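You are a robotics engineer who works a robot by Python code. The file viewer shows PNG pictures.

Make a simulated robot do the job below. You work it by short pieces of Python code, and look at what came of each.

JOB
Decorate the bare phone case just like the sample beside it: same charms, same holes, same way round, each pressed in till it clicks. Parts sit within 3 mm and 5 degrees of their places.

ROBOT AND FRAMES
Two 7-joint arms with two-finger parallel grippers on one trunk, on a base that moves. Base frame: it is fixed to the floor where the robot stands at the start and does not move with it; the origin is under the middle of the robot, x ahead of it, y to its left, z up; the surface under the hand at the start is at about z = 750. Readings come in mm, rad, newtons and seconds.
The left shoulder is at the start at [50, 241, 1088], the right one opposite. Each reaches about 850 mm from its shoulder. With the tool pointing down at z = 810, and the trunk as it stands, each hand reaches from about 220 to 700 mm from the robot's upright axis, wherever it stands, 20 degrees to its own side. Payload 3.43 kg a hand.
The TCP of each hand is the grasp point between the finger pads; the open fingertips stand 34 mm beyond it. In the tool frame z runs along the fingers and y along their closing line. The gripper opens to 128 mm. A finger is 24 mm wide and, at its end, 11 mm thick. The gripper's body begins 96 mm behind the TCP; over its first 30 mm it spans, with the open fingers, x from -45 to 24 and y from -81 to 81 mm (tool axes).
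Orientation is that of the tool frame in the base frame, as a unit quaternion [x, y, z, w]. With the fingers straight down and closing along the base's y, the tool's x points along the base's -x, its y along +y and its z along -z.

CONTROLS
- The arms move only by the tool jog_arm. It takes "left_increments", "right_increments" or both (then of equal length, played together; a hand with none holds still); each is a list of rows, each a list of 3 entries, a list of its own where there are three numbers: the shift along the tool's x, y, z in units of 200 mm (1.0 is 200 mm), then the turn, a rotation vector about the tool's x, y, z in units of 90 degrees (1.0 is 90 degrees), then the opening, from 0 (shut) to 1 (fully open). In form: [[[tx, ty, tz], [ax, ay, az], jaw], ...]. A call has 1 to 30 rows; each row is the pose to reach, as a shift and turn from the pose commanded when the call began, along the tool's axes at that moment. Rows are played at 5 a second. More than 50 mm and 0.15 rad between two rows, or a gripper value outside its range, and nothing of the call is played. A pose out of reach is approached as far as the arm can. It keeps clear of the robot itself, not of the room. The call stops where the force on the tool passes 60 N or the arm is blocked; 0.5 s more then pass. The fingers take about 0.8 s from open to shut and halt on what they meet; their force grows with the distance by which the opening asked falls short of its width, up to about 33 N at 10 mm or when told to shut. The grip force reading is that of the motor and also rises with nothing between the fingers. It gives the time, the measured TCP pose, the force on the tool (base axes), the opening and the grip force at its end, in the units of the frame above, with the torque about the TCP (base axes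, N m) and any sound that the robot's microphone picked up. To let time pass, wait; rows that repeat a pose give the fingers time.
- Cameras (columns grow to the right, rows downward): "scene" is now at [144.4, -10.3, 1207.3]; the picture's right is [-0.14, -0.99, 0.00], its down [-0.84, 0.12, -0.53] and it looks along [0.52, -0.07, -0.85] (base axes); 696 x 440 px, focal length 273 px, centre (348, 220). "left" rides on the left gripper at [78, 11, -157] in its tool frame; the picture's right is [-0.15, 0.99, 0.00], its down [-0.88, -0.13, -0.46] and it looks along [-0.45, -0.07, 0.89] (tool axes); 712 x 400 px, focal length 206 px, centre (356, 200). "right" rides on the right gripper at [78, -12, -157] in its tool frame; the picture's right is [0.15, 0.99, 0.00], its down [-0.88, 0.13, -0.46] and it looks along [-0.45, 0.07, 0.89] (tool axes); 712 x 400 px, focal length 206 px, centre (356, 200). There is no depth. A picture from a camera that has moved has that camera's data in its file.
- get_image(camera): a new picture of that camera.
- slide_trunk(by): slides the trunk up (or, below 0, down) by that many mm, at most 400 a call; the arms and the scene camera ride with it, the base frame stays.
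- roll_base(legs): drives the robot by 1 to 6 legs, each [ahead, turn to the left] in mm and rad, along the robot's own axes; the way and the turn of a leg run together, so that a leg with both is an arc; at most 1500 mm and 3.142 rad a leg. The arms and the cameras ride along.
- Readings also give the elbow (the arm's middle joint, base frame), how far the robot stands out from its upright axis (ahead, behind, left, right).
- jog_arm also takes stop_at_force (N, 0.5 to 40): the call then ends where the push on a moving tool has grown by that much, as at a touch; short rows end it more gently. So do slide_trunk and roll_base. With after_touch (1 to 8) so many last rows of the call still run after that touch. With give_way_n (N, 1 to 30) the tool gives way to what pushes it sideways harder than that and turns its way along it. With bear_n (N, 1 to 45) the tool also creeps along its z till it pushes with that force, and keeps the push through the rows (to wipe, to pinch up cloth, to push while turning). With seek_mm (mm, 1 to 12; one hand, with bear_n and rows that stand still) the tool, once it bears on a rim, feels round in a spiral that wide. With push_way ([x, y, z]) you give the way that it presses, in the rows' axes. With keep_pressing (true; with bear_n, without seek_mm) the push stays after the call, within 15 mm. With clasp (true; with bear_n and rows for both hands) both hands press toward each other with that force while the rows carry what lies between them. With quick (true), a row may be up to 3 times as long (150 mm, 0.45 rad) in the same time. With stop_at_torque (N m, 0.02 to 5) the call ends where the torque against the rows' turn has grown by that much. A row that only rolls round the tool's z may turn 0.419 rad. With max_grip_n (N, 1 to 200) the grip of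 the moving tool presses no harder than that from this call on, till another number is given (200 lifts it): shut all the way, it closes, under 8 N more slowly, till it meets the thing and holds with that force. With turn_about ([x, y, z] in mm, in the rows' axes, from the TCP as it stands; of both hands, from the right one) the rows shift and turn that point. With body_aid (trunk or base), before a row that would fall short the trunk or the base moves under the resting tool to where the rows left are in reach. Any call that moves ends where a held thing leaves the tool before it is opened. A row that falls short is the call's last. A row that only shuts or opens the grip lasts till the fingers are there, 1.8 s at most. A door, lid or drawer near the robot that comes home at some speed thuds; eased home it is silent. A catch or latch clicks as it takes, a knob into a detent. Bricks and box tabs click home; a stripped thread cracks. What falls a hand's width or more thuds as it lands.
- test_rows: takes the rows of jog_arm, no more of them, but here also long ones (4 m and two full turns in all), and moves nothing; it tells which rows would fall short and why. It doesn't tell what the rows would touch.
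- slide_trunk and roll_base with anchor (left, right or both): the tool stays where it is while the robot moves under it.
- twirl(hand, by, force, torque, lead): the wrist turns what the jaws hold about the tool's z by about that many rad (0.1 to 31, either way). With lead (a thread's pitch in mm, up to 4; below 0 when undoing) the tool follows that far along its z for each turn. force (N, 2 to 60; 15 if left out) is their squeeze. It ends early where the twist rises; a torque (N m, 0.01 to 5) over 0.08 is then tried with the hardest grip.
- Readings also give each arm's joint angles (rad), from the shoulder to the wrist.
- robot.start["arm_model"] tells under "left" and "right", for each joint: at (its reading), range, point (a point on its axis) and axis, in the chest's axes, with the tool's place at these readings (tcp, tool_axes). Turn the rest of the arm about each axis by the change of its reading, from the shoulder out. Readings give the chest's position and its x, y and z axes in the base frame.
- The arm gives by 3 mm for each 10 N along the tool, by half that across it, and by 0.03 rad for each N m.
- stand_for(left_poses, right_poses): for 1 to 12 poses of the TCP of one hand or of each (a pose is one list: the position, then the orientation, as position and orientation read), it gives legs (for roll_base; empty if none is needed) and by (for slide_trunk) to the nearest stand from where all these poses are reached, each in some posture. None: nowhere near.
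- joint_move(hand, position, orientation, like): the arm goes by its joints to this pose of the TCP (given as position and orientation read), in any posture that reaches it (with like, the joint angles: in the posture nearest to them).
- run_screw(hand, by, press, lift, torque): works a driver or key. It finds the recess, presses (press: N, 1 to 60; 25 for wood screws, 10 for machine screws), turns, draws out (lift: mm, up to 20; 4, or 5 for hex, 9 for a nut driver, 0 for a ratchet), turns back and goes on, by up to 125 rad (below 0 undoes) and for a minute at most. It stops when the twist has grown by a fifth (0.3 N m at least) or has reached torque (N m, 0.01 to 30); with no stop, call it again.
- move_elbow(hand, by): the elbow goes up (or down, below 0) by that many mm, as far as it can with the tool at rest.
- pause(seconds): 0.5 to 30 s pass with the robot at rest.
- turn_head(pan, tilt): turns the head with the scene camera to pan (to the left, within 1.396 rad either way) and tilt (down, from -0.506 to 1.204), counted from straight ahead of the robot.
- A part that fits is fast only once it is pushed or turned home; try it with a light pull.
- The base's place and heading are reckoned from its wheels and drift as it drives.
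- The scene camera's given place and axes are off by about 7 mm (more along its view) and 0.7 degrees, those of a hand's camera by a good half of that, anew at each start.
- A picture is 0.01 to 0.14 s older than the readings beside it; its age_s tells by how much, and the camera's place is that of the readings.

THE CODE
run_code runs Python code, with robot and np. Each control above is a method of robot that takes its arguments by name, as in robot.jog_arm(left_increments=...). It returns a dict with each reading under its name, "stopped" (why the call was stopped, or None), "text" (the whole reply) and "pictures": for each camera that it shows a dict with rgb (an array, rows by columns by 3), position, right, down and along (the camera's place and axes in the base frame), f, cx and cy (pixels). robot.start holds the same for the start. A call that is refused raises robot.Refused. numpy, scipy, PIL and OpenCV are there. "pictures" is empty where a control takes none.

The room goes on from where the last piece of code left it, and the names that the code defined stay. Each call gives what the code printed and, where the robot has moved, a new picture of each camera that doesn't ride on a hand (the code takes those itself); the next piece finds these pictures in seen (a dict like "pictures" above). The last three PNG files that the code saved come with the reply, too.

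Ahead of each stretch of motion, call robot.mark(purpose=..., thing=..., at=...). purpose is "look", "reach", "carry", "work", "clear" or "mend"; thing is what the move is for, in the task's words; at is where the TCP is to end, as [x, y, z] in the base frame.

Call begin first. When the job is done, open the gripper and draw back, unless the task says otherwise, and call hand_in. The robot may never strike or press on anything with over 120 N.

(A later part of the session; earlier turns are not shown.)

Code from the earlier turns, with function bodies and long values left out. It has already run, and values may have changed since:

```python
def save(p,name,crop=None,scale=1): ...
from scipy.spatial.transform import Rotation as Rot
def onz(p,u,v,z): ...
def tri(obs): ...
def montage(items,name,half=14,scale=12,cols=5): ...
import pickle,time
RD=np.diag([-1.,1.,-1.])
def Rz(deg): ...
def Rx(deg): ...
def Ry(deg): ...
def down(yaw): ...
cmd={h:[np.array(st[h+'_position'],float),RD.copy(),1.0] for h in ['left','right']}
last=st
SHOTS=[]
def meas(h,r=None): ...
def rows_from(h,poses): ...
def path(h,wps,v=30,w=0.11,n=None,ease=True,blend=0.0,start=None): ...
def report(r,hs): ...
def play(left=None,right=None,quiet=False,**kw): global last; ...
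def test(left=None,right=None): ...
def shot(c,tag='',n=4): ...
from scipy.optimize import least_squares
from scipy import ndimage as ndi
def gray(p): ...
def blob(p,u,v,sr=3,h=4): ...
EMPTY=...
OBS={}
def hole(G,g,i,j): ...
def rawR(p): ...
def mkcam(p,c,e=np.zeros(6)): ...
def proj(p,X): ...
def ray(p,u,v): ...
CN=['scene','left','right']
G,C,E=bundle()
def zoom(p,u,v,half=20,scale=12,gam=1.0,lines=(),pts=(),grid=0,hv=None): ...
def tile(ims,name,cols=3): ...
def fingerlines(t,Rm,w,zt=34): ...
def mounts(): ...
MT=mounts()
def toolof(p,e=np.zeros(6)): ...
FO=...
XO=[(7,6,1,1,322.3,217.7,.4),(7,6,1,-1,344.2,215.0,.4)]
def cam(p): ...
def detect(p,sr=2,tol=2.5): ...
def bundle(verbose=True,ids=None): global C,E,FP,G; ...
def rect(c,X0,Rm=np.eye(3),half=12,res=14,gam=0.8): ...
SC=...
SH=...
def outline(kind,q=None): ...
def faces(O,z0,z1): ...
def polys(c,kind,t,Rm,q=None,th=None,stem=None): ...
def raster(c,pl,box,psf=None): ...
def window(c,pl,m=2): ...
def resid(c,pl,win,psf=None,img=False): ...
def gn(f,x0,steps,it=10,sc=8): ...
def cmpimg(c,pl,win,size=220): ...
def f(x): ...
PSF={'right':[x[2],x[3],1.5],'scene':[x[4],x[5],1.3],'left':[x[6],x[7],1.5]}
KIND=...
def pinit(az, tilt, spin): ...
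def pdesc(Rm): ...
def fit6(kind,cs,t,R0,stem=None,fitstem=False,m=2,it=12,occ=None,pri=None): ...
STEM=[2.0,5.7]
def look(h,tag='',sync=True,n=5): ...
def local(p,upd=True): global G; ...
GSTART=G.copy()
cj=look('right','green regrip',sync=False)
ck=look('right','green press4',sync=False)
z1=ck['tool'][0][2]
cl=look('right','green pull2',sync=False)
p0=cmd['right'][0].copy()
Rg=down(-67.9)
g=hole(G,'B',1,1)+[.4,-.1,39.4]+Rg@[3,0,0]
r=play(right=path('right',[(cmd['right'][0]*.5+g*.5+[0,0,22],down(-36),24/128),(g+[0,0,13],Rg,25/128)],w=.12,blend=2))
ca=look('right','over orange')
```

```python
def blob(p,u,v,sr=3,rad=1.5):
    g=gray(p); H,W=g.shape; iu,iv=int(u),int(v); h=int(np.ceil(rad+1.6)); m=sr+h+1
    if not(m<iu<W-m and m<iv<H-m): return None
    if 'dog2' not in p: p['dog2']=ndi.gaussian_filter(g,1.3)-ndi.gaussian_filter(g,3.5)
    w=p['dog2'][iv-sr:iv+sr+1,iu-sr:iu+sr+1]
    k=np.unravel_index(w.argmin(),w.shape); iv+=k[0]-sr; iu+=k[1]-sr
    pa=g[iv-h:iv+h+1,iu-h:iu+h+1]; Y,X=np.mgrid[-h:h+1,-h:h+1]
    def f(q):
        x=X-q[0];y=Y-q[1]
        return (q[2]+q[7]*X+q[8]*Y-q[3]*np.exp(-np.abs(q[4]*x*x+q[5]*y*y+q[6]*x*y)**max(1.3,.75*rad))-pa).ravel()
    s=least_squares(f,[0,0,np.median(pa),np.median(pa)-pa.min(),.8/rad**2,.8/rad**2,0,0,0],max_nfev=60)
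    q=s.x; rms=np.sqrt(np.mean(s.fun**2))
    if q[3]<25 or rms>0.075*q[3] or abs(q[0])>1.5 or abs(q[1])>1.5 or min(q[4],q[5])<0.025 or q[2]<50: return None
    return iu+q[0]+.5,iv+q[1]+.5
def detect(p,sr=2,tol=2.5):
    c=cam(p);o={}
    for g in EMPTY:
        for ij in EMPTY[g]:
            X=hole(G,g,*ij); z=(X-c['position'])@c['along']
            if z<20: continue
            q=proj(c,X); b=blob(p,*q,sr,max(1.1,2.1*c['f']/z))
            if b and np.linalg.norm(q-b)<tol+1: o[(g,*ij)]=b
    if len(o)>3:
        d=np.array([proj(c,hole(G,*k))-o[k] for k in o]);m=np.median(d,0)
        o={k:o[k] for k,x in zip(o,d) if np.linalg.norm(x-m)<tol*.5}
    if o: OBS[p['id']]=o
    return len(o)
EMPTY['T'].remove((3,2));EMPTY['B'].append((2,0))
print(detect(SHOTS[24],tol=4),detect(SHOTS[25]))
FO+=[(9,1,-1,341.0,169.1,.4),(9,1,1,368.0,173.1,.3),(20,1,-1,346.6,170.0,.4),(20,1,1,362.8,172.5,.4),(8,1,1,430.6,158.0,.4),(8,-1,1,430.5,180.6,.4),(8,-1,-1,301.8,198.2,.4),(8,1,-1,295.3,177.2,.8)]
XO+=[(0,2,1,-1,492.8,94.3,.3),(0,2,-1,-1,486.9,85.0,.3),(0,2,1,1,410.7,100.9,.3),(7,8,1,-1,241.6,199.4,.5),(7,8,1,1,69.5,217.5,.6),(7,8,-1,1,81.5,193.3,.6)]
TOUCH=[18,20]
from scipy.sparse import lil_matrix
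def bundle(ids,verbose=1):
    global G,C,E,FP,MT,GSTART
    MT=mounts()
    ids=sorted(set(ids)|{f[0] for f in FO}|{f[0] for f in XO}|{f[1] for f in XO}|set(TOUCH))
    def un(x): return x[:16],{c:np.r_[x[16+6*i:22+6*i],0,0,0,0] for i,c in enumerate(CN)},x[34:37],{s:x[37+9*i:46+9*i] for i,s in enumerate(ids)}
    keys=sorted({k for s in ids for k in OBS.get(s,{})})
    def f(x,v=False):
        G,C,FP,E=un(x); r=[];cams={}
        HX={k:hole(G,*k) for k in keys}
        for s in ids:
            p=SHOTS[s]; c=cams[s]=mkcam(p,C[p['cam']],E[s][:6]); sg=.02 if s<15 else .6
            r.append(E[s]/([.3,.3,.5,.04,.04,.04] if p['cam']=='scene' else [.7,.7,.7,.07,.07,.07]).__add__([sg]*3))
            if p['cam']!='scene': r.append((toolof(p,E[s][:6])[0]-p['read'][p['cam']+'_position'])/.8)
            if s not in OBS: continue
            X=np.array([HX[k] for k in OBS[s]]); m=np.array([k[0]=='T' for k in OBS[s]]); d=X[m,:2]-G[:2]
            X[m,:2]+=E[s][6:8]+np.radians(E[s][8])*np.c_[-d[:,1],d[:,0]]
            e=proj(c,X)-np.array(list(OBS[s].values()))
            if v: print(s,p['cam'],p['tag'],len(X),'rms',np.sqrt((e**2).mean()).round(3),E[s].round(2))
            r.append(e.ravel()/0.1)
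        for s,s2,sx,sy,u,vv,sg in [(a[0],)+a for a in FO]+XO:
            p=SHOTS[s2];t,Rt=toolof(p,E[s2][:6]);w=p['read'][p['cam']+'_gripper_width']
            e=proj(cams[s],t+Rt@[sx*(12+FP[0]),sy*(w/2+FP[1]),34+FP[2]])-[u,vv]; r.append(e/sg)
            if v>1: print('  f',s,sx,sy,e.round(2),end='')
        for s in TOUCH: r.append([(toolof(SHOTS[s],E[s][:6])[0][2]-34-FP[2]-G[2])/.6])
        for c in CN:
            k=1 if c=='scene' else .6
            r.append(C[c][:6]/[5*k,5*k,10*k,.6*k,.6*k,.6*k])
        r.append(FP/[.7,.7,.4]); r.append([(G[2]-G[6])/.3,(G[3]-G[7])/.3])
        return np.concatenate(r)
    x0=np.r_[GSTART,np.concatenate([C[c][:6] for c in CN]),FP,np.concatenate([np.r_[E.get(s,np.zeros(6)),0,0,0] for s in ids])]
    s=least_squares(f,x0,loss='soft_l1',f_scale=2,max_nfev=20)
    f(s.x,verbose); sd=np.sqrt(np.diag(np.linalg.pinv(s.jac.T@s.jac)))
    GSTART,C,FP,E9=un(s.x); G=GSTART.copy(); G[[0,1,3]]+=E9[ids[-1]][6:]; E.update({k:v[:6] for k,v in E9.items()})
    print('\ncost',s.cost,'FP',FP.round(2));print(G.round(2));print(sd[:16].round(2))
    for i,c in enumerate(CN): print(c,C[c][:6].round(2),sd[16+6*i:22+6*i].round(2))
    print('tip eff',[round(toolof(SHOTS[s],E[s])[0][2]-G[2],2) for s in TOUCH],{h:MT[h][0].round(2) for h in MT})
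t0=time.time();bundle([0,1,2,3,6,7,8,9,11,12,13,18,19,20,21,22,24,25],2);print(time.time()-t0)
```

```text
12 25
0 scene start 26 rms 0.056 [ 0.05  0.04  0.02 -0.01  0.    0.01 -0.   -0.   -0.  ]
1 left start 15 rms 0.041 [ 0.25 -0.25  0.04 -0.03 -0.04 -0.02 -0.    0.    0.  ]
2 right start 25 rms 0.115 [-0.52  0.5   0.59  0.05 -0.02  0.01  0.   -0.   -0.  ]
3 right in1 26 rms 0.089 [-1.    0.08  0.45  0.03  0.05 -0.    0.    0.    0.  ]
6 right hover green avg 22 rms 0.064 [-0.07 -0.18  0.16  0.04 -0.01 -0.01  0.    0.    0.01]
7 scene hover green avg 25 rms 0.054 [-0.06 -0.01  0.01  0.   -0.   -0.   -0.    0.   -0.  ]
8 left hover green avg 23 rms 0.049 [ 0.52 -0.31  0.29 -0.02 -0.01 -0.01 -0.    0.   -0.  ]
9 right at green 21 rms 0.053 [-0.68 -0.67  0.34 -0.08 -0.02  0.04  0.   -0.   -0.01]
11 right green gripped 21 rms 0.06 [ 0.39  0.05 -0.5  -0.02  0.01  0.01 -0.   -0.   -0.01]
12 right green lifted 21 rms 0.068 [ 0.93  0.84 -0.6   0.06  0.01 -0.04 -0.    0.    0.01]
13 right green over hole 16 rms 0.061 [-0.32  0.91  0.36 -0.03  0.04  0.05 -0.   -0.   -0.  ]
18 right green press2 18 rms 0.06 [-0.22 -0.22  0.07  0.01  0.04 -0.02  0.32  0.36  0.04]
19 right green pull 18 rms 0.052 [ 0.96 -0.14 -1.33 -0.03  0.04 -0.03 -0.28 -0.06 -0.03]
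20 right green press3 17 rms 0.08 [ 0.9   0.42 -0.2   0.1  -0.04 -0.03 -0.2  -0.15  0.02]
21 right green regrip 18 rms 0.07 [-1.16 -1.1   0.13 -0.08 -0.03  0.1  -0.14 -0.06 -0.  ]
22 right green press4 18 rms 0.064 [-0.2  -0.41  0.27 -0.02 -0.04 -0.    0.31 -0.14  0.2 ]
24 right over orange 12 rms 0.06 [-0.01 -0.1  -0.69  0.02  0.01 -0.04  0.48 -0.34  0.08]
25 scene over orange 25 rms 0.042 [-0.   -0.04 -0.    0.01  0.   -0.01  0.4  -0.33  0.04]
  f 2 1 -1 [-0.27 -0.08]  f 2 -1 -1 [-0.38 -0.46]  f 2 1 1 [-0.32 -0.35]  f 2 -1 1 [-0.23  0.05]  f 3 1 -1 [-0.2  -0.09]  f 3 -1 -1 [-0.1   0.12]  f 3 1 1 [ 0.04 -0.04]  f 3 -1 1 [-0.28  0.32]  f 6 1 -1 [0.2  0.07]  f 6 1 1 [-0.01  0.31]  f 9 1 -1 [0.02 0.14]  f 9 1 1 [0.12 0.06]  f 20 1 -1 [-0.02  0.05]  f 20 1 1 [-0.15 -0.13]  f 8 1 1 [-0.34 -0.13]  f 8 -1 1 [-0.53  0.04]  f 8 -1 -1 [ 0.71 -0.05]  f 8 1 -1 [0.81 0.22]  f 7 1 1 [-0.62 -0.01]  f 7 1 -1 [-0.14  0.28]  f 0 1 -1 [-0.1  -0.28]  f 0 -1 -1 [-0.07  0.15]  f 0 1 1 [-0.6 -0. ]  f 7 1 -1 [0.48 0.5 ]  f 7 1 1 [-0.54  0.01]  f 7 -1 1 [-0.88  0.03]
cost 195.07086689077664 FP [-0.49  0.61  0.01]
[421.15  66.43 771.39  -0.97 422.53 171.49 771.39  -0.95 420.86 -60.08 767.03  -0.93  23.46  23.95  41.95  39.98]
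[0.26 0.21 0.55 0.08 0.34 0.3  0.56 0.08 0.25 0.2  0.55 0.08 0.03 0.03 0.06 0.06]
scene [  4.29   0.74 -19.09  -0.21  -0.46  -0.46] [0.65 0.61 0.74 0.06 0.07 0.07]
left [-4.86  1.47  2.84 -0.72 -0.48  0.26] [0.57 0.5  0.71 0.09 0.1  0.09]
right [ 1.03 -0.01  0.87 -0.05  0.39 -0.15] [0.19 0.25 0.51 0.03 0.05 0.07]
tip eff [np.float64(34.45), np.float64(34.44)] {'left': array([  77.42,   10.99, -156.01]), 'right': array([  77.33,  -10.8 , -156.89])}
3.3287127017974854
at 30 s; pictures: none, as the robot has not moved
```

```python
def finger_polys(c,t,Rt,w,base=0):
    cl=Rt.T@(c['position']-t); back=[];front=[]; hw=11.55
    for k,s in enumerate((-1,1)):
        y0=s*(w/2+.5);y1=s*(w/2+11); L=back if s*(y0-cl[1])>0 else front
        def add(P,j):
            b=[0]*(9+base); b[5+base+2*k+j]=1; L.append((proj(c,t+np.array(P,float)@Rt.T),b))
        zb=-15
        if s*(y0-cl[1])>0: add([[hw,y0,zb],[hw,y0,34],[-hw,y0,34],[-hw,y0,zb]],0)
        if s*(cl[1]-y1)>0: add([[hw,y1,zb],[hw,y1,34],[-hw,y1,34],[-hw,y1,zb]],0)
        if abs(cl[0])>hw:
            x=np.sign(cl[0])*hw; add([[x,y0,zb],[x,y0,34],[x,y1,34],[x,y1,zb]],1)
        if cl[2]>34: add([[hw,y0,34],[hw,y1,34],[-hw,y1,34],[-hw,y0,34]],0)
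    return back,front
def fitflat(kind,cs,t,R0,occ=None,m=2,ax=None):
    """shift in the charm's plane and spin about its axis"""
    ax=np.array([R0[:,0],R0[:,1]]) if ax is None else np.array(ax); n=len(ax)
    ws=[window(c,polys(c,kind,t,R0,stem=STEM),m) for c in cs]; oc=[occ(c) if occ else ([],[]) for c in cs]
    pose=lambda x:(t+x[:n]@ax,R0@Rz(x[n]))
    def pls(x): return [(c,o[0]+polys(c,kind,*pose(x),stem=STEM)+o[1],w) for c,w,o in zip(cs,ws,oc)]
    x,e,sd=gn(lambda x:np.concatenate([resid(*a) for a in pls(x)]),[0]*(n+1),[.25]*n+[2],it=15)
    return dict(t=pose(x)[0],R=pose(x)[1],e=e,sd=sd,x=x,pl=pls(x),kind=kind)
def yawof(Rm): return float(np.degrees(np.arctan2(Rm[1,0]-Rm[0,1],Rm[0,0]+Rm[1,1])))
def occ_of(c):
    t,Rt=c['tool']; w=c['read'][c['cam']+'_gripper_width']
    return lambda cc: finger_polys(cc,t,Rt,w)
def recam(p):
    p=SHOTS[p['id']]; c=cam(p)
    if p['cam']!='scene': c['tool']=toolof(p,E.get(p['id'],np.zeros(6)))
    return c
TH=7.7
ca=recam(ca); cmd['right'][0]=ca['tool'][0].copy()
F=fitflat('flower',[ca],hole(G,'B',1,1)+[0,0,1],Rz(-8),occ_of(ca)); print(F['t']-hole(G,'B',1,1),yawof(F['R']),F['e'],F['sd'])
ims=[cmpimg(*F['pl'][0])]
for kind,ij,y in (('drop',(1,0),16),('heart',(2,1),39)):
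    F2=fitflat(kind,[ca],hole(G,'B',*ij)+[0,0,1],Rz(y)); print(kind,F2['t']-hole(G,'B',*ij),yawof(F2['R']),F2['e'],F2['sd']); ims.append(cmpimg(*F2['pl'][0]))
yw=yawof(F['R'])
assert abs(yw+8)<4
Rg=down(yw-60); g=np.r_[F['t'][:2],G[10]+38.1]+Rg@[3,0,0]
r=play(right=path('right',[(g,Rg,23/128)],v=8))
cb=look('right','at orange')
d=g-cb['tool'][0]; print(d)
if np.abs(d).max()<.6: g=cmd['right'][0].copy()
r=play(right=[(g,Rg,16/128),(g,Rg,0)])
cc=look('right','orange gripped')
F=fitflat('flower',[cc],F['t'],F['R'],occ_of(cc)); t,Rt=cc['tool']; print(Rt.T@(F['t']-t),yawof(F['R']),F['e'],F['sd']); ims.append(cmpimg(*F['pl'][0]))
tile(ims,'a.png',2)
```

```text
[-0.04798204 -0.0949613   1.        ] -8.018198002234605 5.124513713346519 [0.10736321 0.10384033 0.94183908]
drop [-0.04051401  0.19330366  1.        ] 17.718824273453503 4.521588062188226 [0.07578147 0.06999587 1.02399621]
heart [0.26052284 0.65014463 1.        ] 38.07420573968306 3.396306162828122 [0.07562031 0.08793962 0.94382789]
right t 30.8 pos [441.7 -56.4 804.6] err [ 1.   1.3 -0.5] rot [-0.1   0.06 -0.13] F [0.0, -1.3, 0.0] T [0.03, 0.01, -0.02] w 24.6 g 0.0 stop None
  extra {"right joints allow a turn about the tool's z of": [3.665, -2.269]}
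shot 26 right n 11 7 11 med 0.06 e [ 0.39 -1.09 -1.17 -0.02  0.01  0.1 ] case [421.28  66.44  -0.95]
  tool [440.67 -56.92 805.01] vs cmd [ 0.01  0.81 -0.12] [-0.01  0.05 -0.19] vs read [-1.03 -0.52  0.41]
[-0.01247428 -0.81324847  0.12011808]
right t 32.2 pos [441.6 -57.5 805.2] err [0.9 0.2 0.1] rot [-0.1   0.06 -0.13] F [0.0, 0.1, -0.3] T [0.03, -0.03, 0.04] w 14.8 g 29.4 stop None
  extra {"right joints allow a turn about the tool's z of": [3.665, -2.269]}
shot 27 right n 9 5 9 med 0.1 e [ 0.73  0.15 -0.55  0.02 -0.01 -0.03] case [421.14  66.34  -0.88]
  tool [440.99 -58.08 805.  ] vs cmd [ 0.33 -0.34 -0.13] [-0.06  0.04 -0.17] vs read [-0.61 -0.58 -0.2 ]
[-1.8406262  -0.29461602 36.96819973] -8.526466168190437 5.368846631755428 [0.15210081 0.13831939 1.31047599]
at 32 s; pictures: scene, a.png
```

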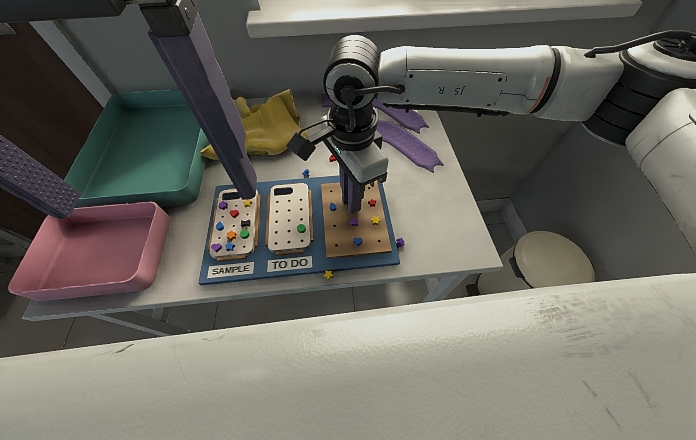

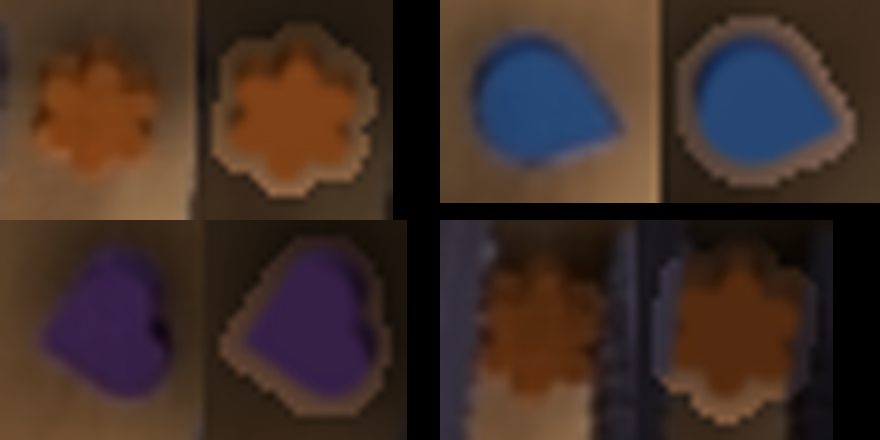

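```python
def seatpose(nm,inh,k=0):
    """tool pose that seats the held charm; inh=(t,R) of the charm in the tool"""
    Rc=Rz(G[3]+k); Rt=Rc@inh[1].T
    return hole(G,'T',*SC[nm])-Rt@inh[0],Rt
def inhand(c,F):
    t,Rt=c['tool']; return Rt.T@(F['t']-t),Rt.T@F['R']
def carry(h,nm,inh,k=0,up=26,hover=9.5):
    s,Rs=seatpose(nm,inh,k); p0,R0,_=cmd[h]; zt=max(s[2]+up,p0[2]+up)
    robot.mark(purpose='carry',thing=NAME[nm],at=(s+[0,0,hover]).tolist())
    first=[(p0+[0,0,3],R0,0),(p0+[0,0,9],R0,0)]
    rows=first+path(h,[(np.r_[p0[:2],zt],R0,0),(np.r_[s[:2],zt],Rs,0),(s+[0,0,hover+5],Rs,0)],v=22,blend=.6,start=first[-1])+[(s+[0,0,hover],Rs,0)]
    return play(**{h:rows})
NAME={'pflower':'purple flower charm','ystar':'yellow star charm','rheart':'red heart charm','drop':'blue drop charm','bow':'black bow charm','oflower':'orange flower charm','round':'green round charm','pheart':'purple heart charm','bstar':'blue star charm'}
def check_held(h,nm,inh):
    c=look(h,nm+' over hole'); t,Rt=c['tool']
    F=fitflat(KIND[nm],[c],t+Rt@inh[0],Rt@inh[1],occ_of(c)); i2=inhand(c,F)
    print('in hand',i2[0].round(2),'was',inh[0].round(2),'yaw',round(yawof(F['R']),2),'dyaw',F['x'][-1].round(2),'case',G[3].round(2),'off hole',(F['t']-hole(G,'T',*SC[nm])).round(2),'e',round(F['e'],1),F['sd'].round(2))
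    return c,F,i2
inh=inhand(cc,F); inh=(np.array([-2.3,-.1,37.0]),inh[1])
carry('right','oflower',inh); EMPTY['B'].append((1,1))
cd,F,inh=check_held('right','oflower',inh)
tile([zoom(cd,356,160,half=120,hv=100,scale=4,gam=.8),cmpimg(*F['pl'][0])],'a.png')
```

```text
right t 35.3 pos [397.7  67.8 818.3] err [ 1.  -1.   0.4] rot [ 0.43  0.15 -0.13] F [0.5, 0.0, 0.2] T [-0.03, 0.01, 0.01] w 14.8 g 29.2 stop None
  extra {"right joints allow a turn about the tool's z of": [3.665, -2.443]}
shot 28 right n 14 7 14 med 0.07 e [ 0.53  0.24 -0.75  0.05 -0.01  0.01] case [421.1  66.5  -1. ]
  tool [397.06  67.37 817.79] vs cmd [ 0.4  -1.42 -0.1 ] [ 0.35  0.05 -0.17] vs read [-0.64 -0.43 -0.51]
in hand [-2.14 -0.15 37.  ] was [-2.3 -0.1 37. ] yaw -0.89 dyaw 0.17 case -1.0 off hole [ 0.29 -1.29  9.38] e 6.4 [0.08 0.09 0.8 ]
at 35 s; pictures: scene, a.png
```

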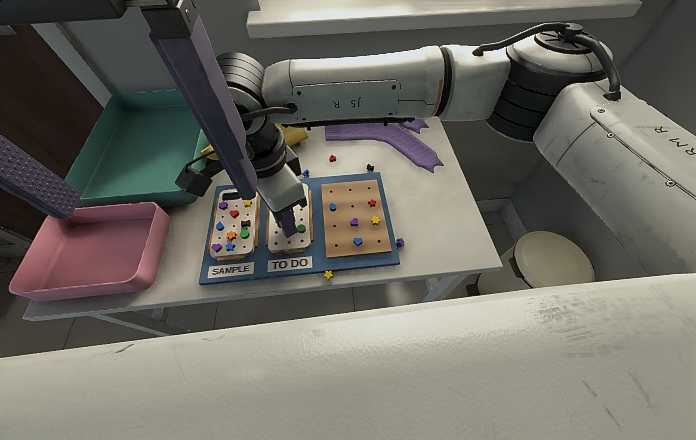

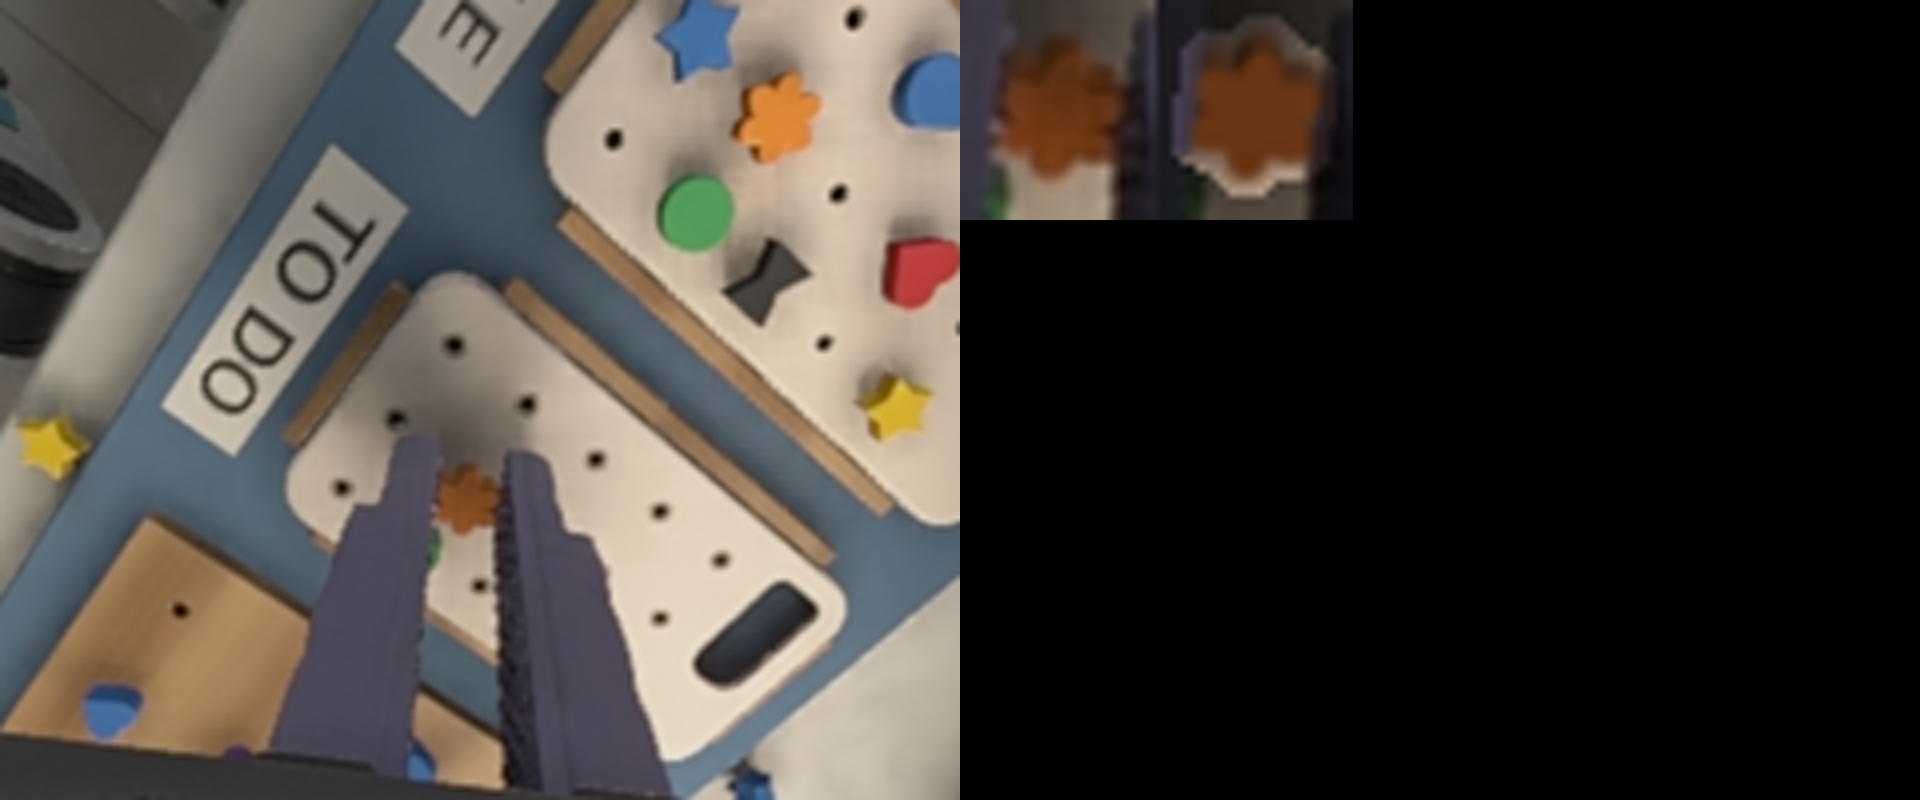

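```python
def sample_yaws(cs,g='S',names=None):
    out=[]
    for nm in names or SC:
        if nm=='round': continue
        h0=hole(G,g,*SC[nm]); cc_=[c for c in cs if 18<proj(c,h0)[0]<690 and 18<proj(c,h0)[1]<235]
        if not cc_: continue
        F=fitflat(KIND[nm],cc_,h0,Rz(G[7 if g=='S' else 3])); print(g,nm,'rel yaw',F['x'][2].round(2),'+-',F['sd'][2].round(2),'xy',F['x'][:2].round(2),'e',round(F['e'],1)); out.append(F)
    return out
sample_yaws([cd])
def resync(h):
    cmd[h][0]=meas(h)[0].copy()
def lower(h,nm,inh,k=0):
    s,Rs=seatpose(nm,inh,k); p0=cmd[h][0]
    robot.mark(purpose='work',thing=NAME[nm],at=s.tolist())
    r=play(**{h:[(s+[0,0,dz],Rs,0) for dz in (8,6.5,5,3.3,1.7)]},stop_at_force=4)
    c,F,i2=check_held(h,nm,inh)
    return r,c,F,i2
r,ce,F,i2=lower('right','oflower',inh)
```

```text
S pflower rel yaw 0.63 +- 0.32 xy [0.52 0.37] e 6.0
S ystar rel yaw 0.19 +- 0.57 xy [0.26 0.02] e 8.7
S rheart rel yaw -2.36 +- 0.72 xy [0.66 0.41] e 8.6
S drop rel yaw -3.41 +- 0.86 xy [0.13 0.22] e 8.2
S bow rel yaw -0.42 +- 0.38 xy [0.01 0.35] e 9.1
S oflower rel yaw 0.62 +- 0.43 xy [0.14 0.19] e 8.5
S pheart rel yaw 0.1 +- 0.62 xy [0.6  0.17] e 8.3
S bstar rel yaw -0.02 +- 0.43 xy [0.02 0.15] e 8.6
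right t 37.0 pos [397.1  70.3 814.5] err [0.4 1.4 4.4] rot [0.02 0.13 0.16] F [-0.5, 0.1, 0.9] T [-0.01, 0.0, -0.01] w 14.8 g 29.1 stop stopped in row 5 (right hand): the force on the tool changed by as much as was asked; the commanded pose now lies on the row's line, as far along as the tool got
  extra {"right joints allow a turn about the tool's z of": [3.665, -2.443], 'stopped in row 5 (right hand)': "the force on the tool changed by as much as was asked; the commanded pose now lies on the row's line, as far along as the tool got"}
shot 29 right n 13 6 13 med 0.06 e [ 0.02 -0.97  0.12  0.02 -0.02  0.01] case [421.    67.12  -1.26]
  tool [396.53  69.88 813.64] vs cmd [-0.21  0.99  3.54] [-0.13  0.21  0.14] vs read [-0.57 -0.42 -0.86]
in hand [-2.01 -0.22 37.  ] was [-2.14 -0.15 37.  ] yaw -0.47 dyaw 0.39 case -1.26 off hole [-0.38  0.26  5.25] e 6.5 [0.1  0.1  0.91]
at 37 s; pictures: scene
```

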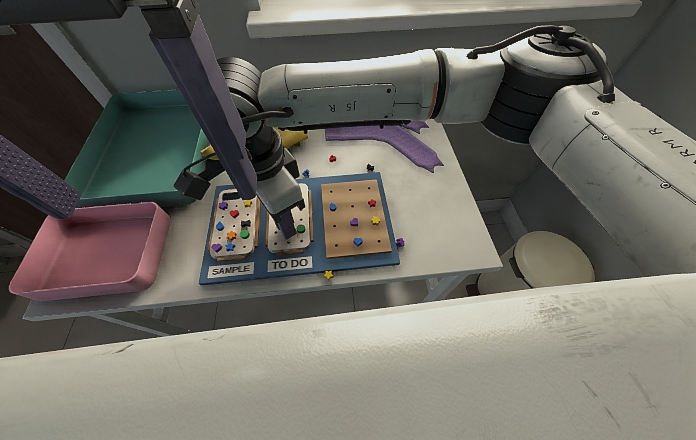

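```python
s,Rs=seatpose('oflower',i2); Rs=Rz(-.5)@cmd['right'][1]; s+=[0,-.3,0]; print(s-cmd['right'][0])
r=play(right=[(s+[0,0,dz],Rs,0) for dz in (5.2,4.2,3,1.7)],stop_at_force=6)
cf,F,i2=check_held('right','oflower',inh)
```

```text
[ 0.26812283 -0.62990197 -5.24397361]
right t 38.1 pos [397.2  68.7 811.1] err [ 0.4 -0.5  1. ] rot [0.02 0.13 0.15] F [0.1, 0.6, 0.4] T [0.0, 0.03, 0.01] w 14.8 g 29.3 stop None
  extra {"right joints allow a turn about the tool's z of": [3.665, -2.443]}
shot 30 right n 12 5 12 med 0.05 e [ 0.8   0.5  -0.69  0.04 -0.01 -0.04] case [421.01  66.55  -0.97]
  tool [396.75  68.88 810.62] vs cmd [-0.05 -0.37  0.53] [-0.04  0.22  0.16] vs read [-0.45  0.18 -0.48]
in hand [-2.05 -0.29 37.  ] was [-2.14 -0.15 37.  ] yaw -0.96 dyaw 0.38 case -0.97 off hole [-0.24 -0.07  2.23] e 6.7 [0.1  0.1  0.94]
at 38 s; pictures: scene
```

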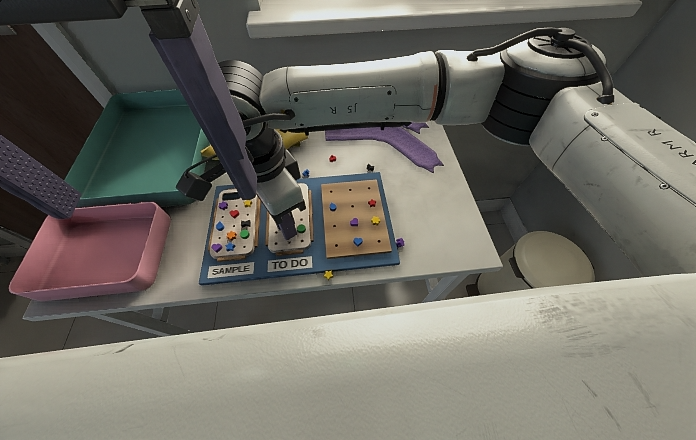

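```python
def press_pull(h,nm,inh,k=0,depth=6):
    s,_=seatpose(nm,inh,k); p0,R0,_=cmd[h]
    robot.mark(purpose='work',thing=NAME[nm],at=s.tolist())
    r=play(**{h:[(np.r_[p0[:2],s[2]-dz],R0,0) for dz in (0,depth*.35,depth*.7,depth)]})
    c1=look(h,nm+' pressed',sync=False); z1=c1['tool'][0][2]; print('HEARD',r.get('heard'),'z-seat',round(z1-s[2],2))
    if not r.get('heard'): return False,z1,c1
    global G
    Gk=G.copy()
    r=play(**{h:[(np.r_[p0[:2],z1+dz],R0,0) for dz in (-2,0.5,2)]})
    c2=look(h,nm+' pulled',sync=False); G=Gk
    a,b=OBS.get(c1['id'],{}),OBS.get(c2['id'],{})
    mv=lambda T:[np.linalg.norm(np.array(a[k])-b[k]) for k in a if k in b and (k[0]=='T')==T]
    print('pull: case px',np.round(mv(True),2),'others px',np.round(mv(False),2))
    ok=len(mv(True))>0 and len(mv(False))>0 and np.median(mv(True))<.35*np.median(mv(False))
    return ok,z1,c1
def release(h,nm,z1,w,up=14):
    p0,R0,_=cmd[h]
    robot.mark(purpose='clear',thing=NAME[nm],at=[*p0[:2],z1+up])
    if SC[nm] in EMPTY['T']: EMPTY['T'].remove(SC[nm])
    return play(**{h:[(np.r_[p0[:2],z1+dz],R0,j/128) for dz,j in ((-.3,0),(-.3,w),(2,w),(8,w),(up,w))]})
ok,z1,c1_=press_pull('right','oflower',i2); print(ok)
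```

```text
right t 39.1 pos [396.3  69.8 809. ] err [-0.4  0.9  6.6] rot [ 0.06 -0.03  0.15] F [-0.4, -0.4, 16.2] T [-0.07, 0.02, -0.01] w 14.8 g 29.5 stop None
  extra {"right joints allow a turn about the tool's z of": [3.665, -2.443], 'heard': 'snap'}
shot 31 right n 13 6 12 med 0.05 e [ 0.14 -0.99  0.44 -0.02  0.01 -0.03] case [421.01  66.57  -1.07]
  tool [396.5   69.12 808.8 ] vs cmd [-0.24  0.24  6.41] [ 0.03 -0.07  0.18] vs read [ 0.2  -0.68 -0.2 ]
HEARD snap z-seat 0.41
right t 40.0 pos [396.2  69.2 809.1] err [-0.5  0.3 -1.7] rot [0.02 0.13 0.25] F [0.5, 0.1, -1.4] T [0.05, -0.02, 0.02] w 14.8 g 28.9 stop None
  extra {"right joints allow a turn about the tool's z of": [3.665, -2.443]}
shot 32 right n 12 5 12 med 0.05 e [-0.53 -1.05  0.33 -0.05  0.03 -0.03] case [421.2   66.33  -0.92]
  tool [396.52  69.07 809.42] vs cmd [-0.23  0.19 -1.38] [0.02 0.17 0.12] vs read [ 0.32 -0.13  0.32]
pull: case px [0.03 0.07 0.09 0.02 0.2 ] others px [0.08 0.17 0.18 0.19 0.25 0.17 0.52]
False
at 40 s; pictures: scene
```

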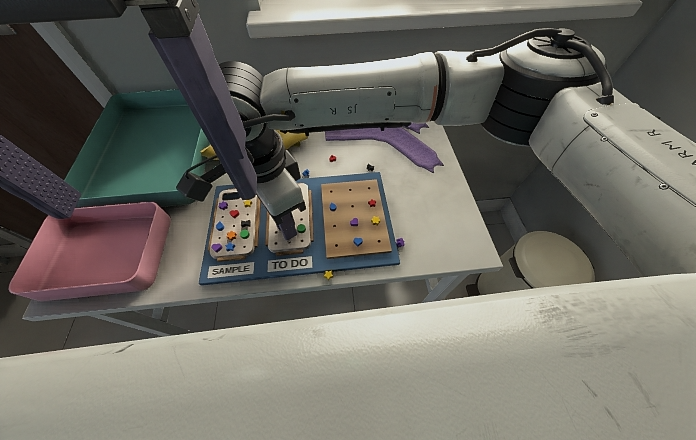

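```python
release('right','oflower',z1,21)
Rg=down(17.2); g=hole(G,'B',1,0)+[0,.1,38.1]
robot.mark(purpose='reach',thing=NAME['drop'],at=g.tolist())
r=play(right=path('right',[(cmd['right'][0]*.5+g*.5+[0,0,20],down(-22),22/128),(g+[0,0,13],Rg,22/128)],w=.12,blend=2))
ca=look('right','over drop'); cs_=look('scene','over drop')
F=fitflat('drop',[ca],hole(G,'B',1,0)+[0,0,1],Rz(17),occ_of(ca)); print(F['t']-hole(G,'B',1,0),yawof(F['R']),F['e'],F['sd'])
sample_yaws([ca,cs_],'T',['oflower']);Fs=sample_yaws([ca,cs_,recam(cd),recam(cf)],'S',['drop','rheart'])
tile([cmpimg(*F['pl'][0])]+[cmpimg(*a) for f_ in Fs for a in f_['pl']],'b.png')
tile([rect(recam(c),hole(G,'S',*SC[n])+[0,0,7.7],Rz(G[7]),res=14) for c in (cd,cf) for n in ('drop','rheart','pheart','bow')],'c.png',4)
tile([zoom(ca,356,160,half=178,hv=100,scale=4,gam=.8)],'a.png')
```

```text
right t 41.6 pos [396.9  67.8 821.8] err [ 0.2 -1.1 -1. ] rot [0.02 0.13 0.25] F [-2.1, -0.7, 0.0] T [0.0, 0.01, 0.01] w 20.8 g 0.1 stop None
  extra {"right joints allow a turn about the tool's z of": [3.491, -2.443]}
right t 45.1 pos [442.5 -21.7 816.9] err [ 0.  -1.4 -1.2] rot [ 0.03 -0.23  0.16] F [-0.2, -0.3, 0.4] T [0.04, -0.02, 0.0] w 20.8 g 0.0 stop None
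  extra {"right joints allow a turn about the tool's z of": [5.061, -0.873]}
shot 33 right n 22 12 22 med 0.06 e [-0.09  0.75  0.2   0.09 -0.01  0.07] case [420.89  66.39  -1.01]
  tool [442.91 -20.81 817.51] vs cmd [ 0.43 -0.46 -0.63] [-0.03 -0.26  0.12] vs read [0.41 0.89 0.61]
shot 34 scene n 26 13 26 med 0.07 e [-0.04 -0.09  0.07 -0.    0.    0.02] case [421.01  66.38  -1.03]
[-0.34116006 -0.02488788  1.        ] 14.001192485947048 4.3854492192623935 [0.07033114 0.06253959 1.09590239]
T oflower rel yaw 0.72 +- 0.46 xy [0.05 0.23] e 7.4
S drop rel yaw -4.02 +- 0.53 xy [0.17 0.21] e 8.3
S rheart rel yaw 0.46 +- 0.45 xy [0.75 0.3 ] e 7.9
at 45 s; pictures: scene, b.png, c.png, a.png
```

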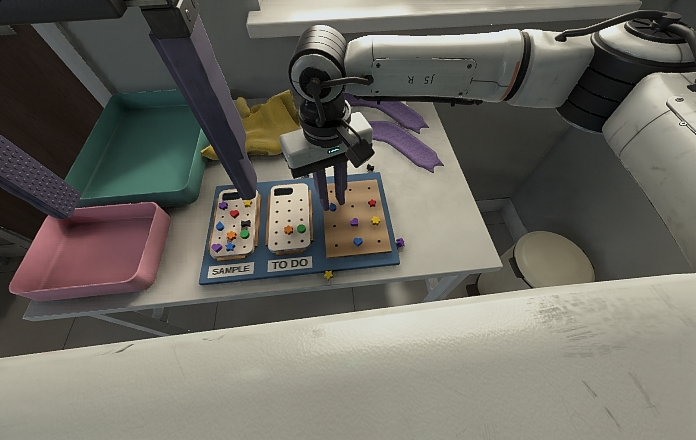

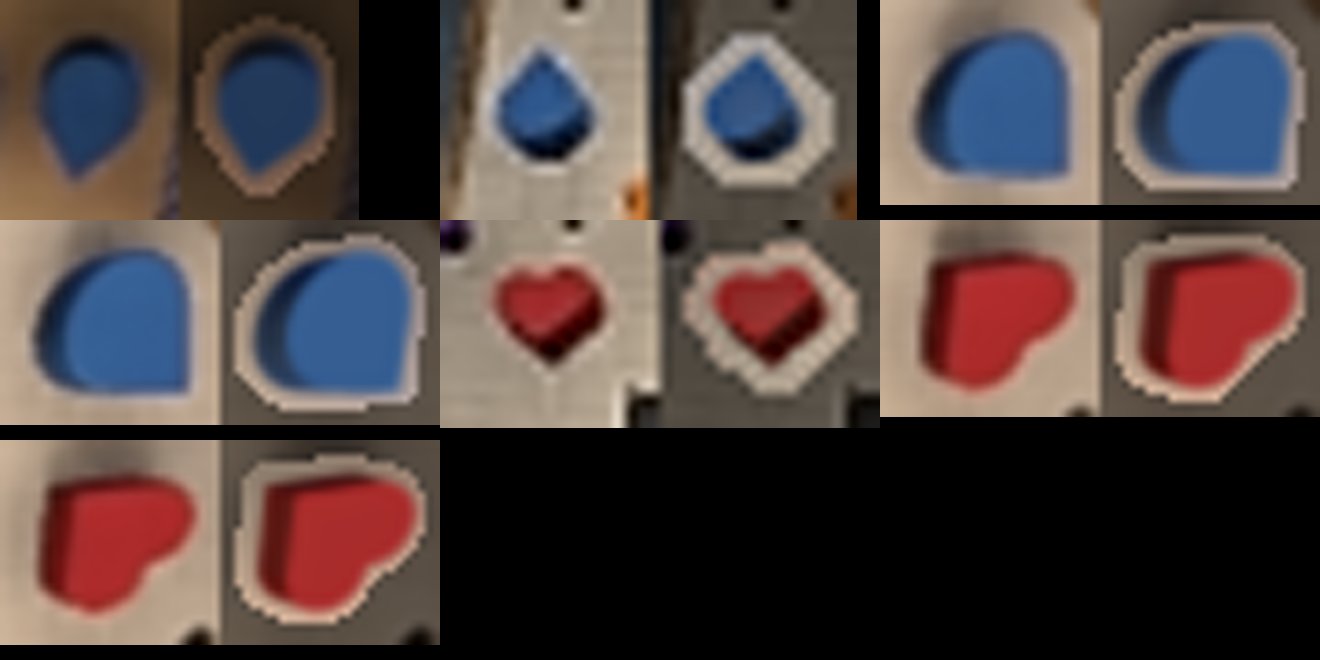

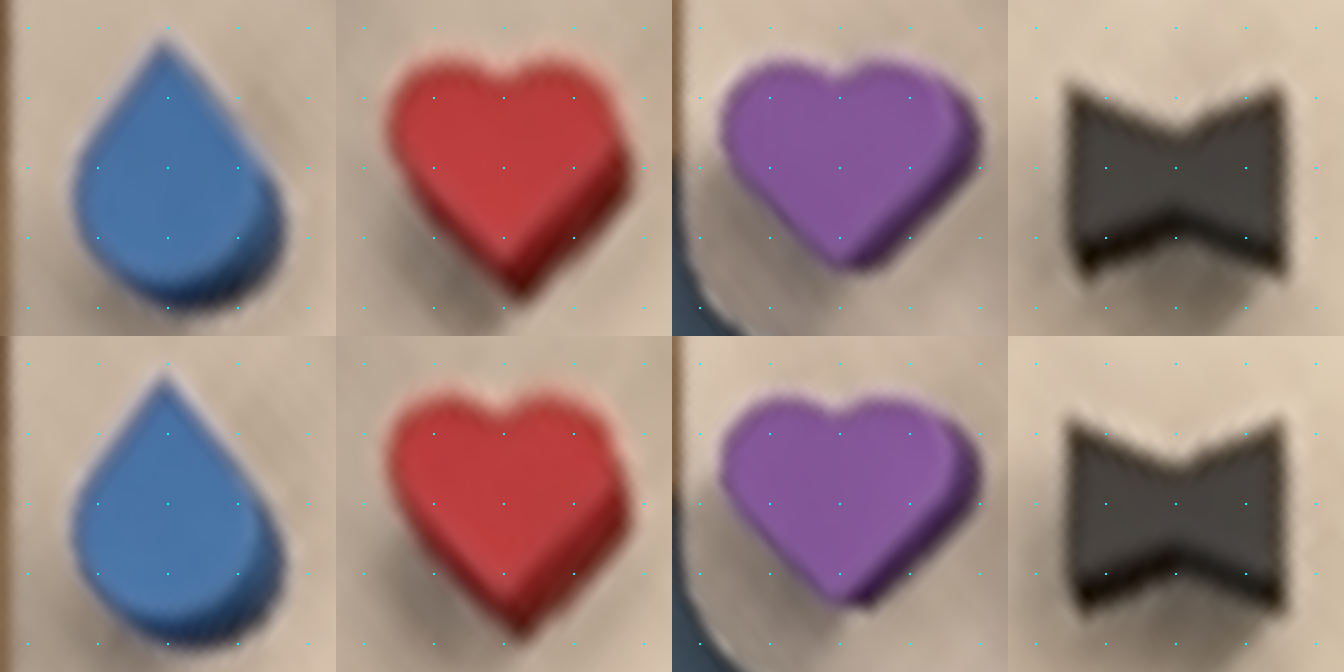

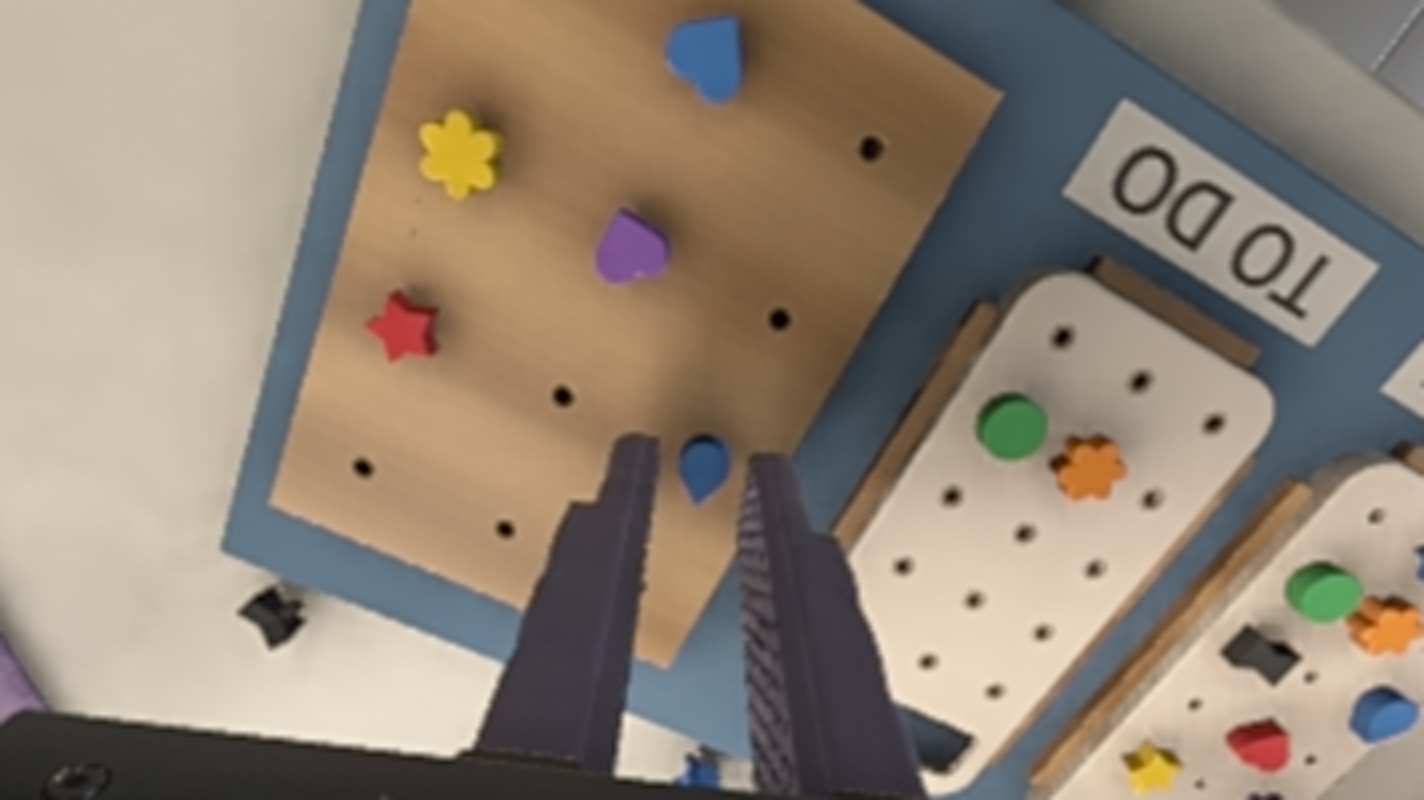

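```python
_outline=outline
def outline(kind,q=None):
    q=SH[kind] if q is None else q
    if kind=='drop':
        a=np.linspace(q[3]/10,2*np.pi-q[3]/10,18)
        return np.r_[[[q[2],0]],np.c_[-q[1]+q[0]*np.cos(a),q[0]*np.sin(a)]]
    if kind=='heart':
        r,cx,cy,t,a1=q; a=np.linspace(-np.arcsin(min(cy/r,1)),a1/5,12); h=np.c_[cx+r*np.cos(a),cy+r*np.sin(a)]
        return np.r_[h,[[-t,0]],(h*[1,-1])[:0:-1]]
    if kind=='flower':
        d,r,ri=q; P=[]
        for k in range(6):
            a=np.radians(np.linspace(-90,90,7)); p=np.r_[np.c_[d+r*np.cos(a),r*np.sin(a)],[[ri*.866,ri*.5]]]; P.append(p@Rz(60*k)[:2,:2].T)
        return np.concatenate(P)
    return _outline(kind,q)
SH['drop']=[6.5,2.0,9.2,11.5];SH['heart']=[4.4,3.2,3.7,7.5,12];SH['flower']=[6,2.5,5.6]
vs=[recam(c) for c in (cd,ce,cf,c1_)]
com=np.array([.1,.25,0])
for kind,nms in {'drop':['drop'],'heart':['rheart','pheart'],'flower':['oflower','pflower'],'star':['bstar','ystar'],'bow':['bow'],'round':['round']}.items():
    its=[(c,hole(G,'S',*SC[n])+com) for n in nms for c in vs if 20<proj(c,hole(G,'S',*SC[n]))[1]]
    ws=[window(c,polys(c,kind,h,Rz(G[7]))) for c,h in its]
    x,e,sd=gn(lambda x:np.concatenate([resid(c,polys(c,kind,h,Rz(G[7]),x[3:],x[0]),w,[x[1],x[2],1.5]) for (c,h),w in zip(its,ws)]),[TH,.67,.16]+list(SH[kind]),[.3,.04,.1]+[.15]*len(SH[kind]),it=25)
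    print(kind,x.round(2),round(e,2)); SH[kind]=list(x[3:])
sample_yaws(vs)
for c in [ca,recam(SHOTS[24]),recam(SHOTS[26]),recam(SHOTS[9]),recam(SHOTS[6]),recam(SHOTS[13]),recam(SHOTS[3]),recam(SHOTS[7])]:
    F=fitflat('drop',[c],hole(G,'B',1,0)+[0,0,1],Rz(15)); F2=fitflat('heart',[c],hole(G,'B',2,1)+[0,0,1],Rz(39))
    print(c['id'],F['x'][:2].round(2),round(yawof(F['R']),1),round(F['e'],1),'| heart',F2['x'][:2].round(2),round(yawof(F2['R']),1),round(F2['e'],1))
```

```text
drop [ 7.33  0.76  0.13  6.59  1.64  9.49 11.44] 7.67
heart [ 7.61  0.78  0.52  4.77  2.82  3.52  7.04 12.15] 7.77
flower [7.91 0.7  0.11 6.17 2.31 6.05] 7.25
star [ 7.65  0.62 -0.33  8.5   5.11] 8.49
bow [7.59 0.65 0.27 5.81 7.6  2.85] 8.94
round [ 7.59  0.7  -0.03  7.82] 7.73
S pflower rel yaw 0.28 +- 0.16 xy [0.38 0.27] e 6.1
S ystar rel yaw -0.01 +- 0.28 xy [0.22 0.07] e 8.6
S rheart rel yaw 0.27 +- 0.31 xy [0.17 0.32] e 7.6
S drop rel yaw -1.18 +- 0.26 xy [-0.07  0.34] e 7.7
S bow rel yaw -0.32 +- 0.18 xy [0.04 0.23] e 9.1
S oflower rel yaw 0.17 +- 0.19 xy [0.1  0.13] e 7.7
S pheart rel yaw 0.6 +- 0.29 xy [0.05 0.21] e 8.1
S bstar rel yaw 0.38 +- 0.22 xy [0.02 0.18] e 8.5
33 [-0.56  0.09] 14.6 4.9 | heart [-0.17  0.18] 39.3 4.6
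24 [-0.29  0.15] 15.8 4.7 | heart [0.15 0.37] 39.0 3.4
26 [-0.29 -0.01] 15.6 4.4 | heart [0.14 0.37] 39.6 4.2
9 [-0.35  0.14] 15.2 5.6 | heart [-0.06  0.15] 38.7 5.0
6 [-0.32  0.09] 16.2 5.7 | heart [-0.24  0.18] 38.7 4.7
13 [-0.37  0.16] 15.7 5.8 | heart [-0.06  0.24] 39.7 4.4
3 [-0.23  0.01] 13.9 5.4 | heart [-0.06  0.23] 38.7 4.0
7 [-0.27  0.02] 15.1 7.9 | heart [-0.26  0.11] 38.7 6.4
at 45 s; pictures: none, as the robot has not moved
```

```python
TH=7.6; PSF['right']=[.7,.15,1.5]
def look(h,tag='',sync=.6,n=5):
    p=shot(h,tag,n); local(p)
    c=cam(p)
    if h!='scene':
        t,Rt=toolof(p,E.get(p['id'],np.zeros(6))); c['tool']=(t,Rt); d=t-cmd[h][0]
        print('  tool',t.round(2),'vs cmd',d.round(2),Rot.from_matrix(Rt@cmd[h][1].T).as_rotvec(degrees=True).round(2),'vs read',(t-meas(h)[0]).round(2))
        if sync:
            cmd[h][0]=cmd[h][0]+d*sync
            if last['stopped']: cmd[h][0][2]=t[2]
    return c
def grip_board(h,nm,ij,yw,Rg,off=0):
    h0=hole(G,'B',*ij)+[-.1,.1,1]; g=h0+[0,0,37.1]+Rg@[off,0,0]
    robot.mark(purpose='reach',thing=NAME[nm],at=g.tolist())
    j=cmd[h][2]
    play(**{h:path(h,[(g,Rg,j)],v=8)+[(g,Rg,j-8/128),(g,Rg,0)]})
    c=look(h,nm+' gripped')
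    F=fitflat(KIND[nm],[c],h0,Rz(yw),occ_of(c)); inh=inhand(c,F); print('in hand',inh[0].round(2),F['x'].round(2),round(F['e'],1))
    EMPTY['B'].append(ij)
    return c,F,inh
cc,F0,inh=grip_board('right','drop',(1,0),15.3,down(15.3))
assert 11<last['right_gripper_width']<15
inh=(inh[0],down(0).T@Rz(0))
carry('right','drop',inh)
cd2,F,inh=check_held('right','drop',inh)
t,Rt=cd2['tool']
tile([zoom(cd2,356,180,half=60,scale=5,gam=.8),cmpimg(*F['pl'][0]),rect(cd2,F['t']+[0,0,7.6],Rz(G[3]),res=20,gam=.6)],'a.png')
```

```text
right t 47.1 pos [442.1 -19.9 805.9] err [-0.3  0.4  0.8] rot [0.   0.   0.21] F [-0.1, -0.3, 0.0] T [0.01, 0.06, 0.0] w 12.0 g 33.3 stop None
  extra {'left_mean force': [-0.09, 0.07, -0.08], 'right_mean force': [0.42, 0.33, 0.3], "right joints allow a turn about the tool's z of": [5.061, -0.873]}
shot 35 right n 21 11 21 med 0.04 e [-0.45  0.74  0.49  0.03  0.01  0.04] case [421.06  66.33  -0.97]
  tool [442.32 -20.46 805.09] vs cmd [-0.06 -0.11 -0.04] [-0.02 -0.16  0.19] vs read [ 0.22 -0.56 -0.81]
in hand [ 0.83 -0.13 37.06] [-0.82 -0.26 -2.2 ] 4.6
right t 50.0 pos [421.5  91.  817.1] err [-0.8  0.6 -0.9] rot [ 0.11 -0.    0.16] F [0.4, 0.2, -0.1] T [0.03, -0.02, 0.04] w 12.1 g 33.1 stop None
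  extra {"right joints allow a turn about the tool's z of": [4.712, -1.222]}
shot 36 right n 22 8 22 med 0.05 e [ 0.94  0.96 -0.52 -0.01 -0.03 -0.03] case [420.96  66.42  -0.95]
  tool [421.79  91.57 818.25] vs cmd [-0.5   1.18  0.29] [0.03 0.18 0.26] vs read [0.29 0.57 1.15]
in hand [ 0.96 -0.19 37.06] was [ 0.83 -0.13 37.06] yaw -1.65 dyaw -0.94 case -0.95 off hole [-0.65  1.04  9.8 ] e 7.5 [0.09 0.07 0.94]
at 50 s; pictures: scene, a.png
```

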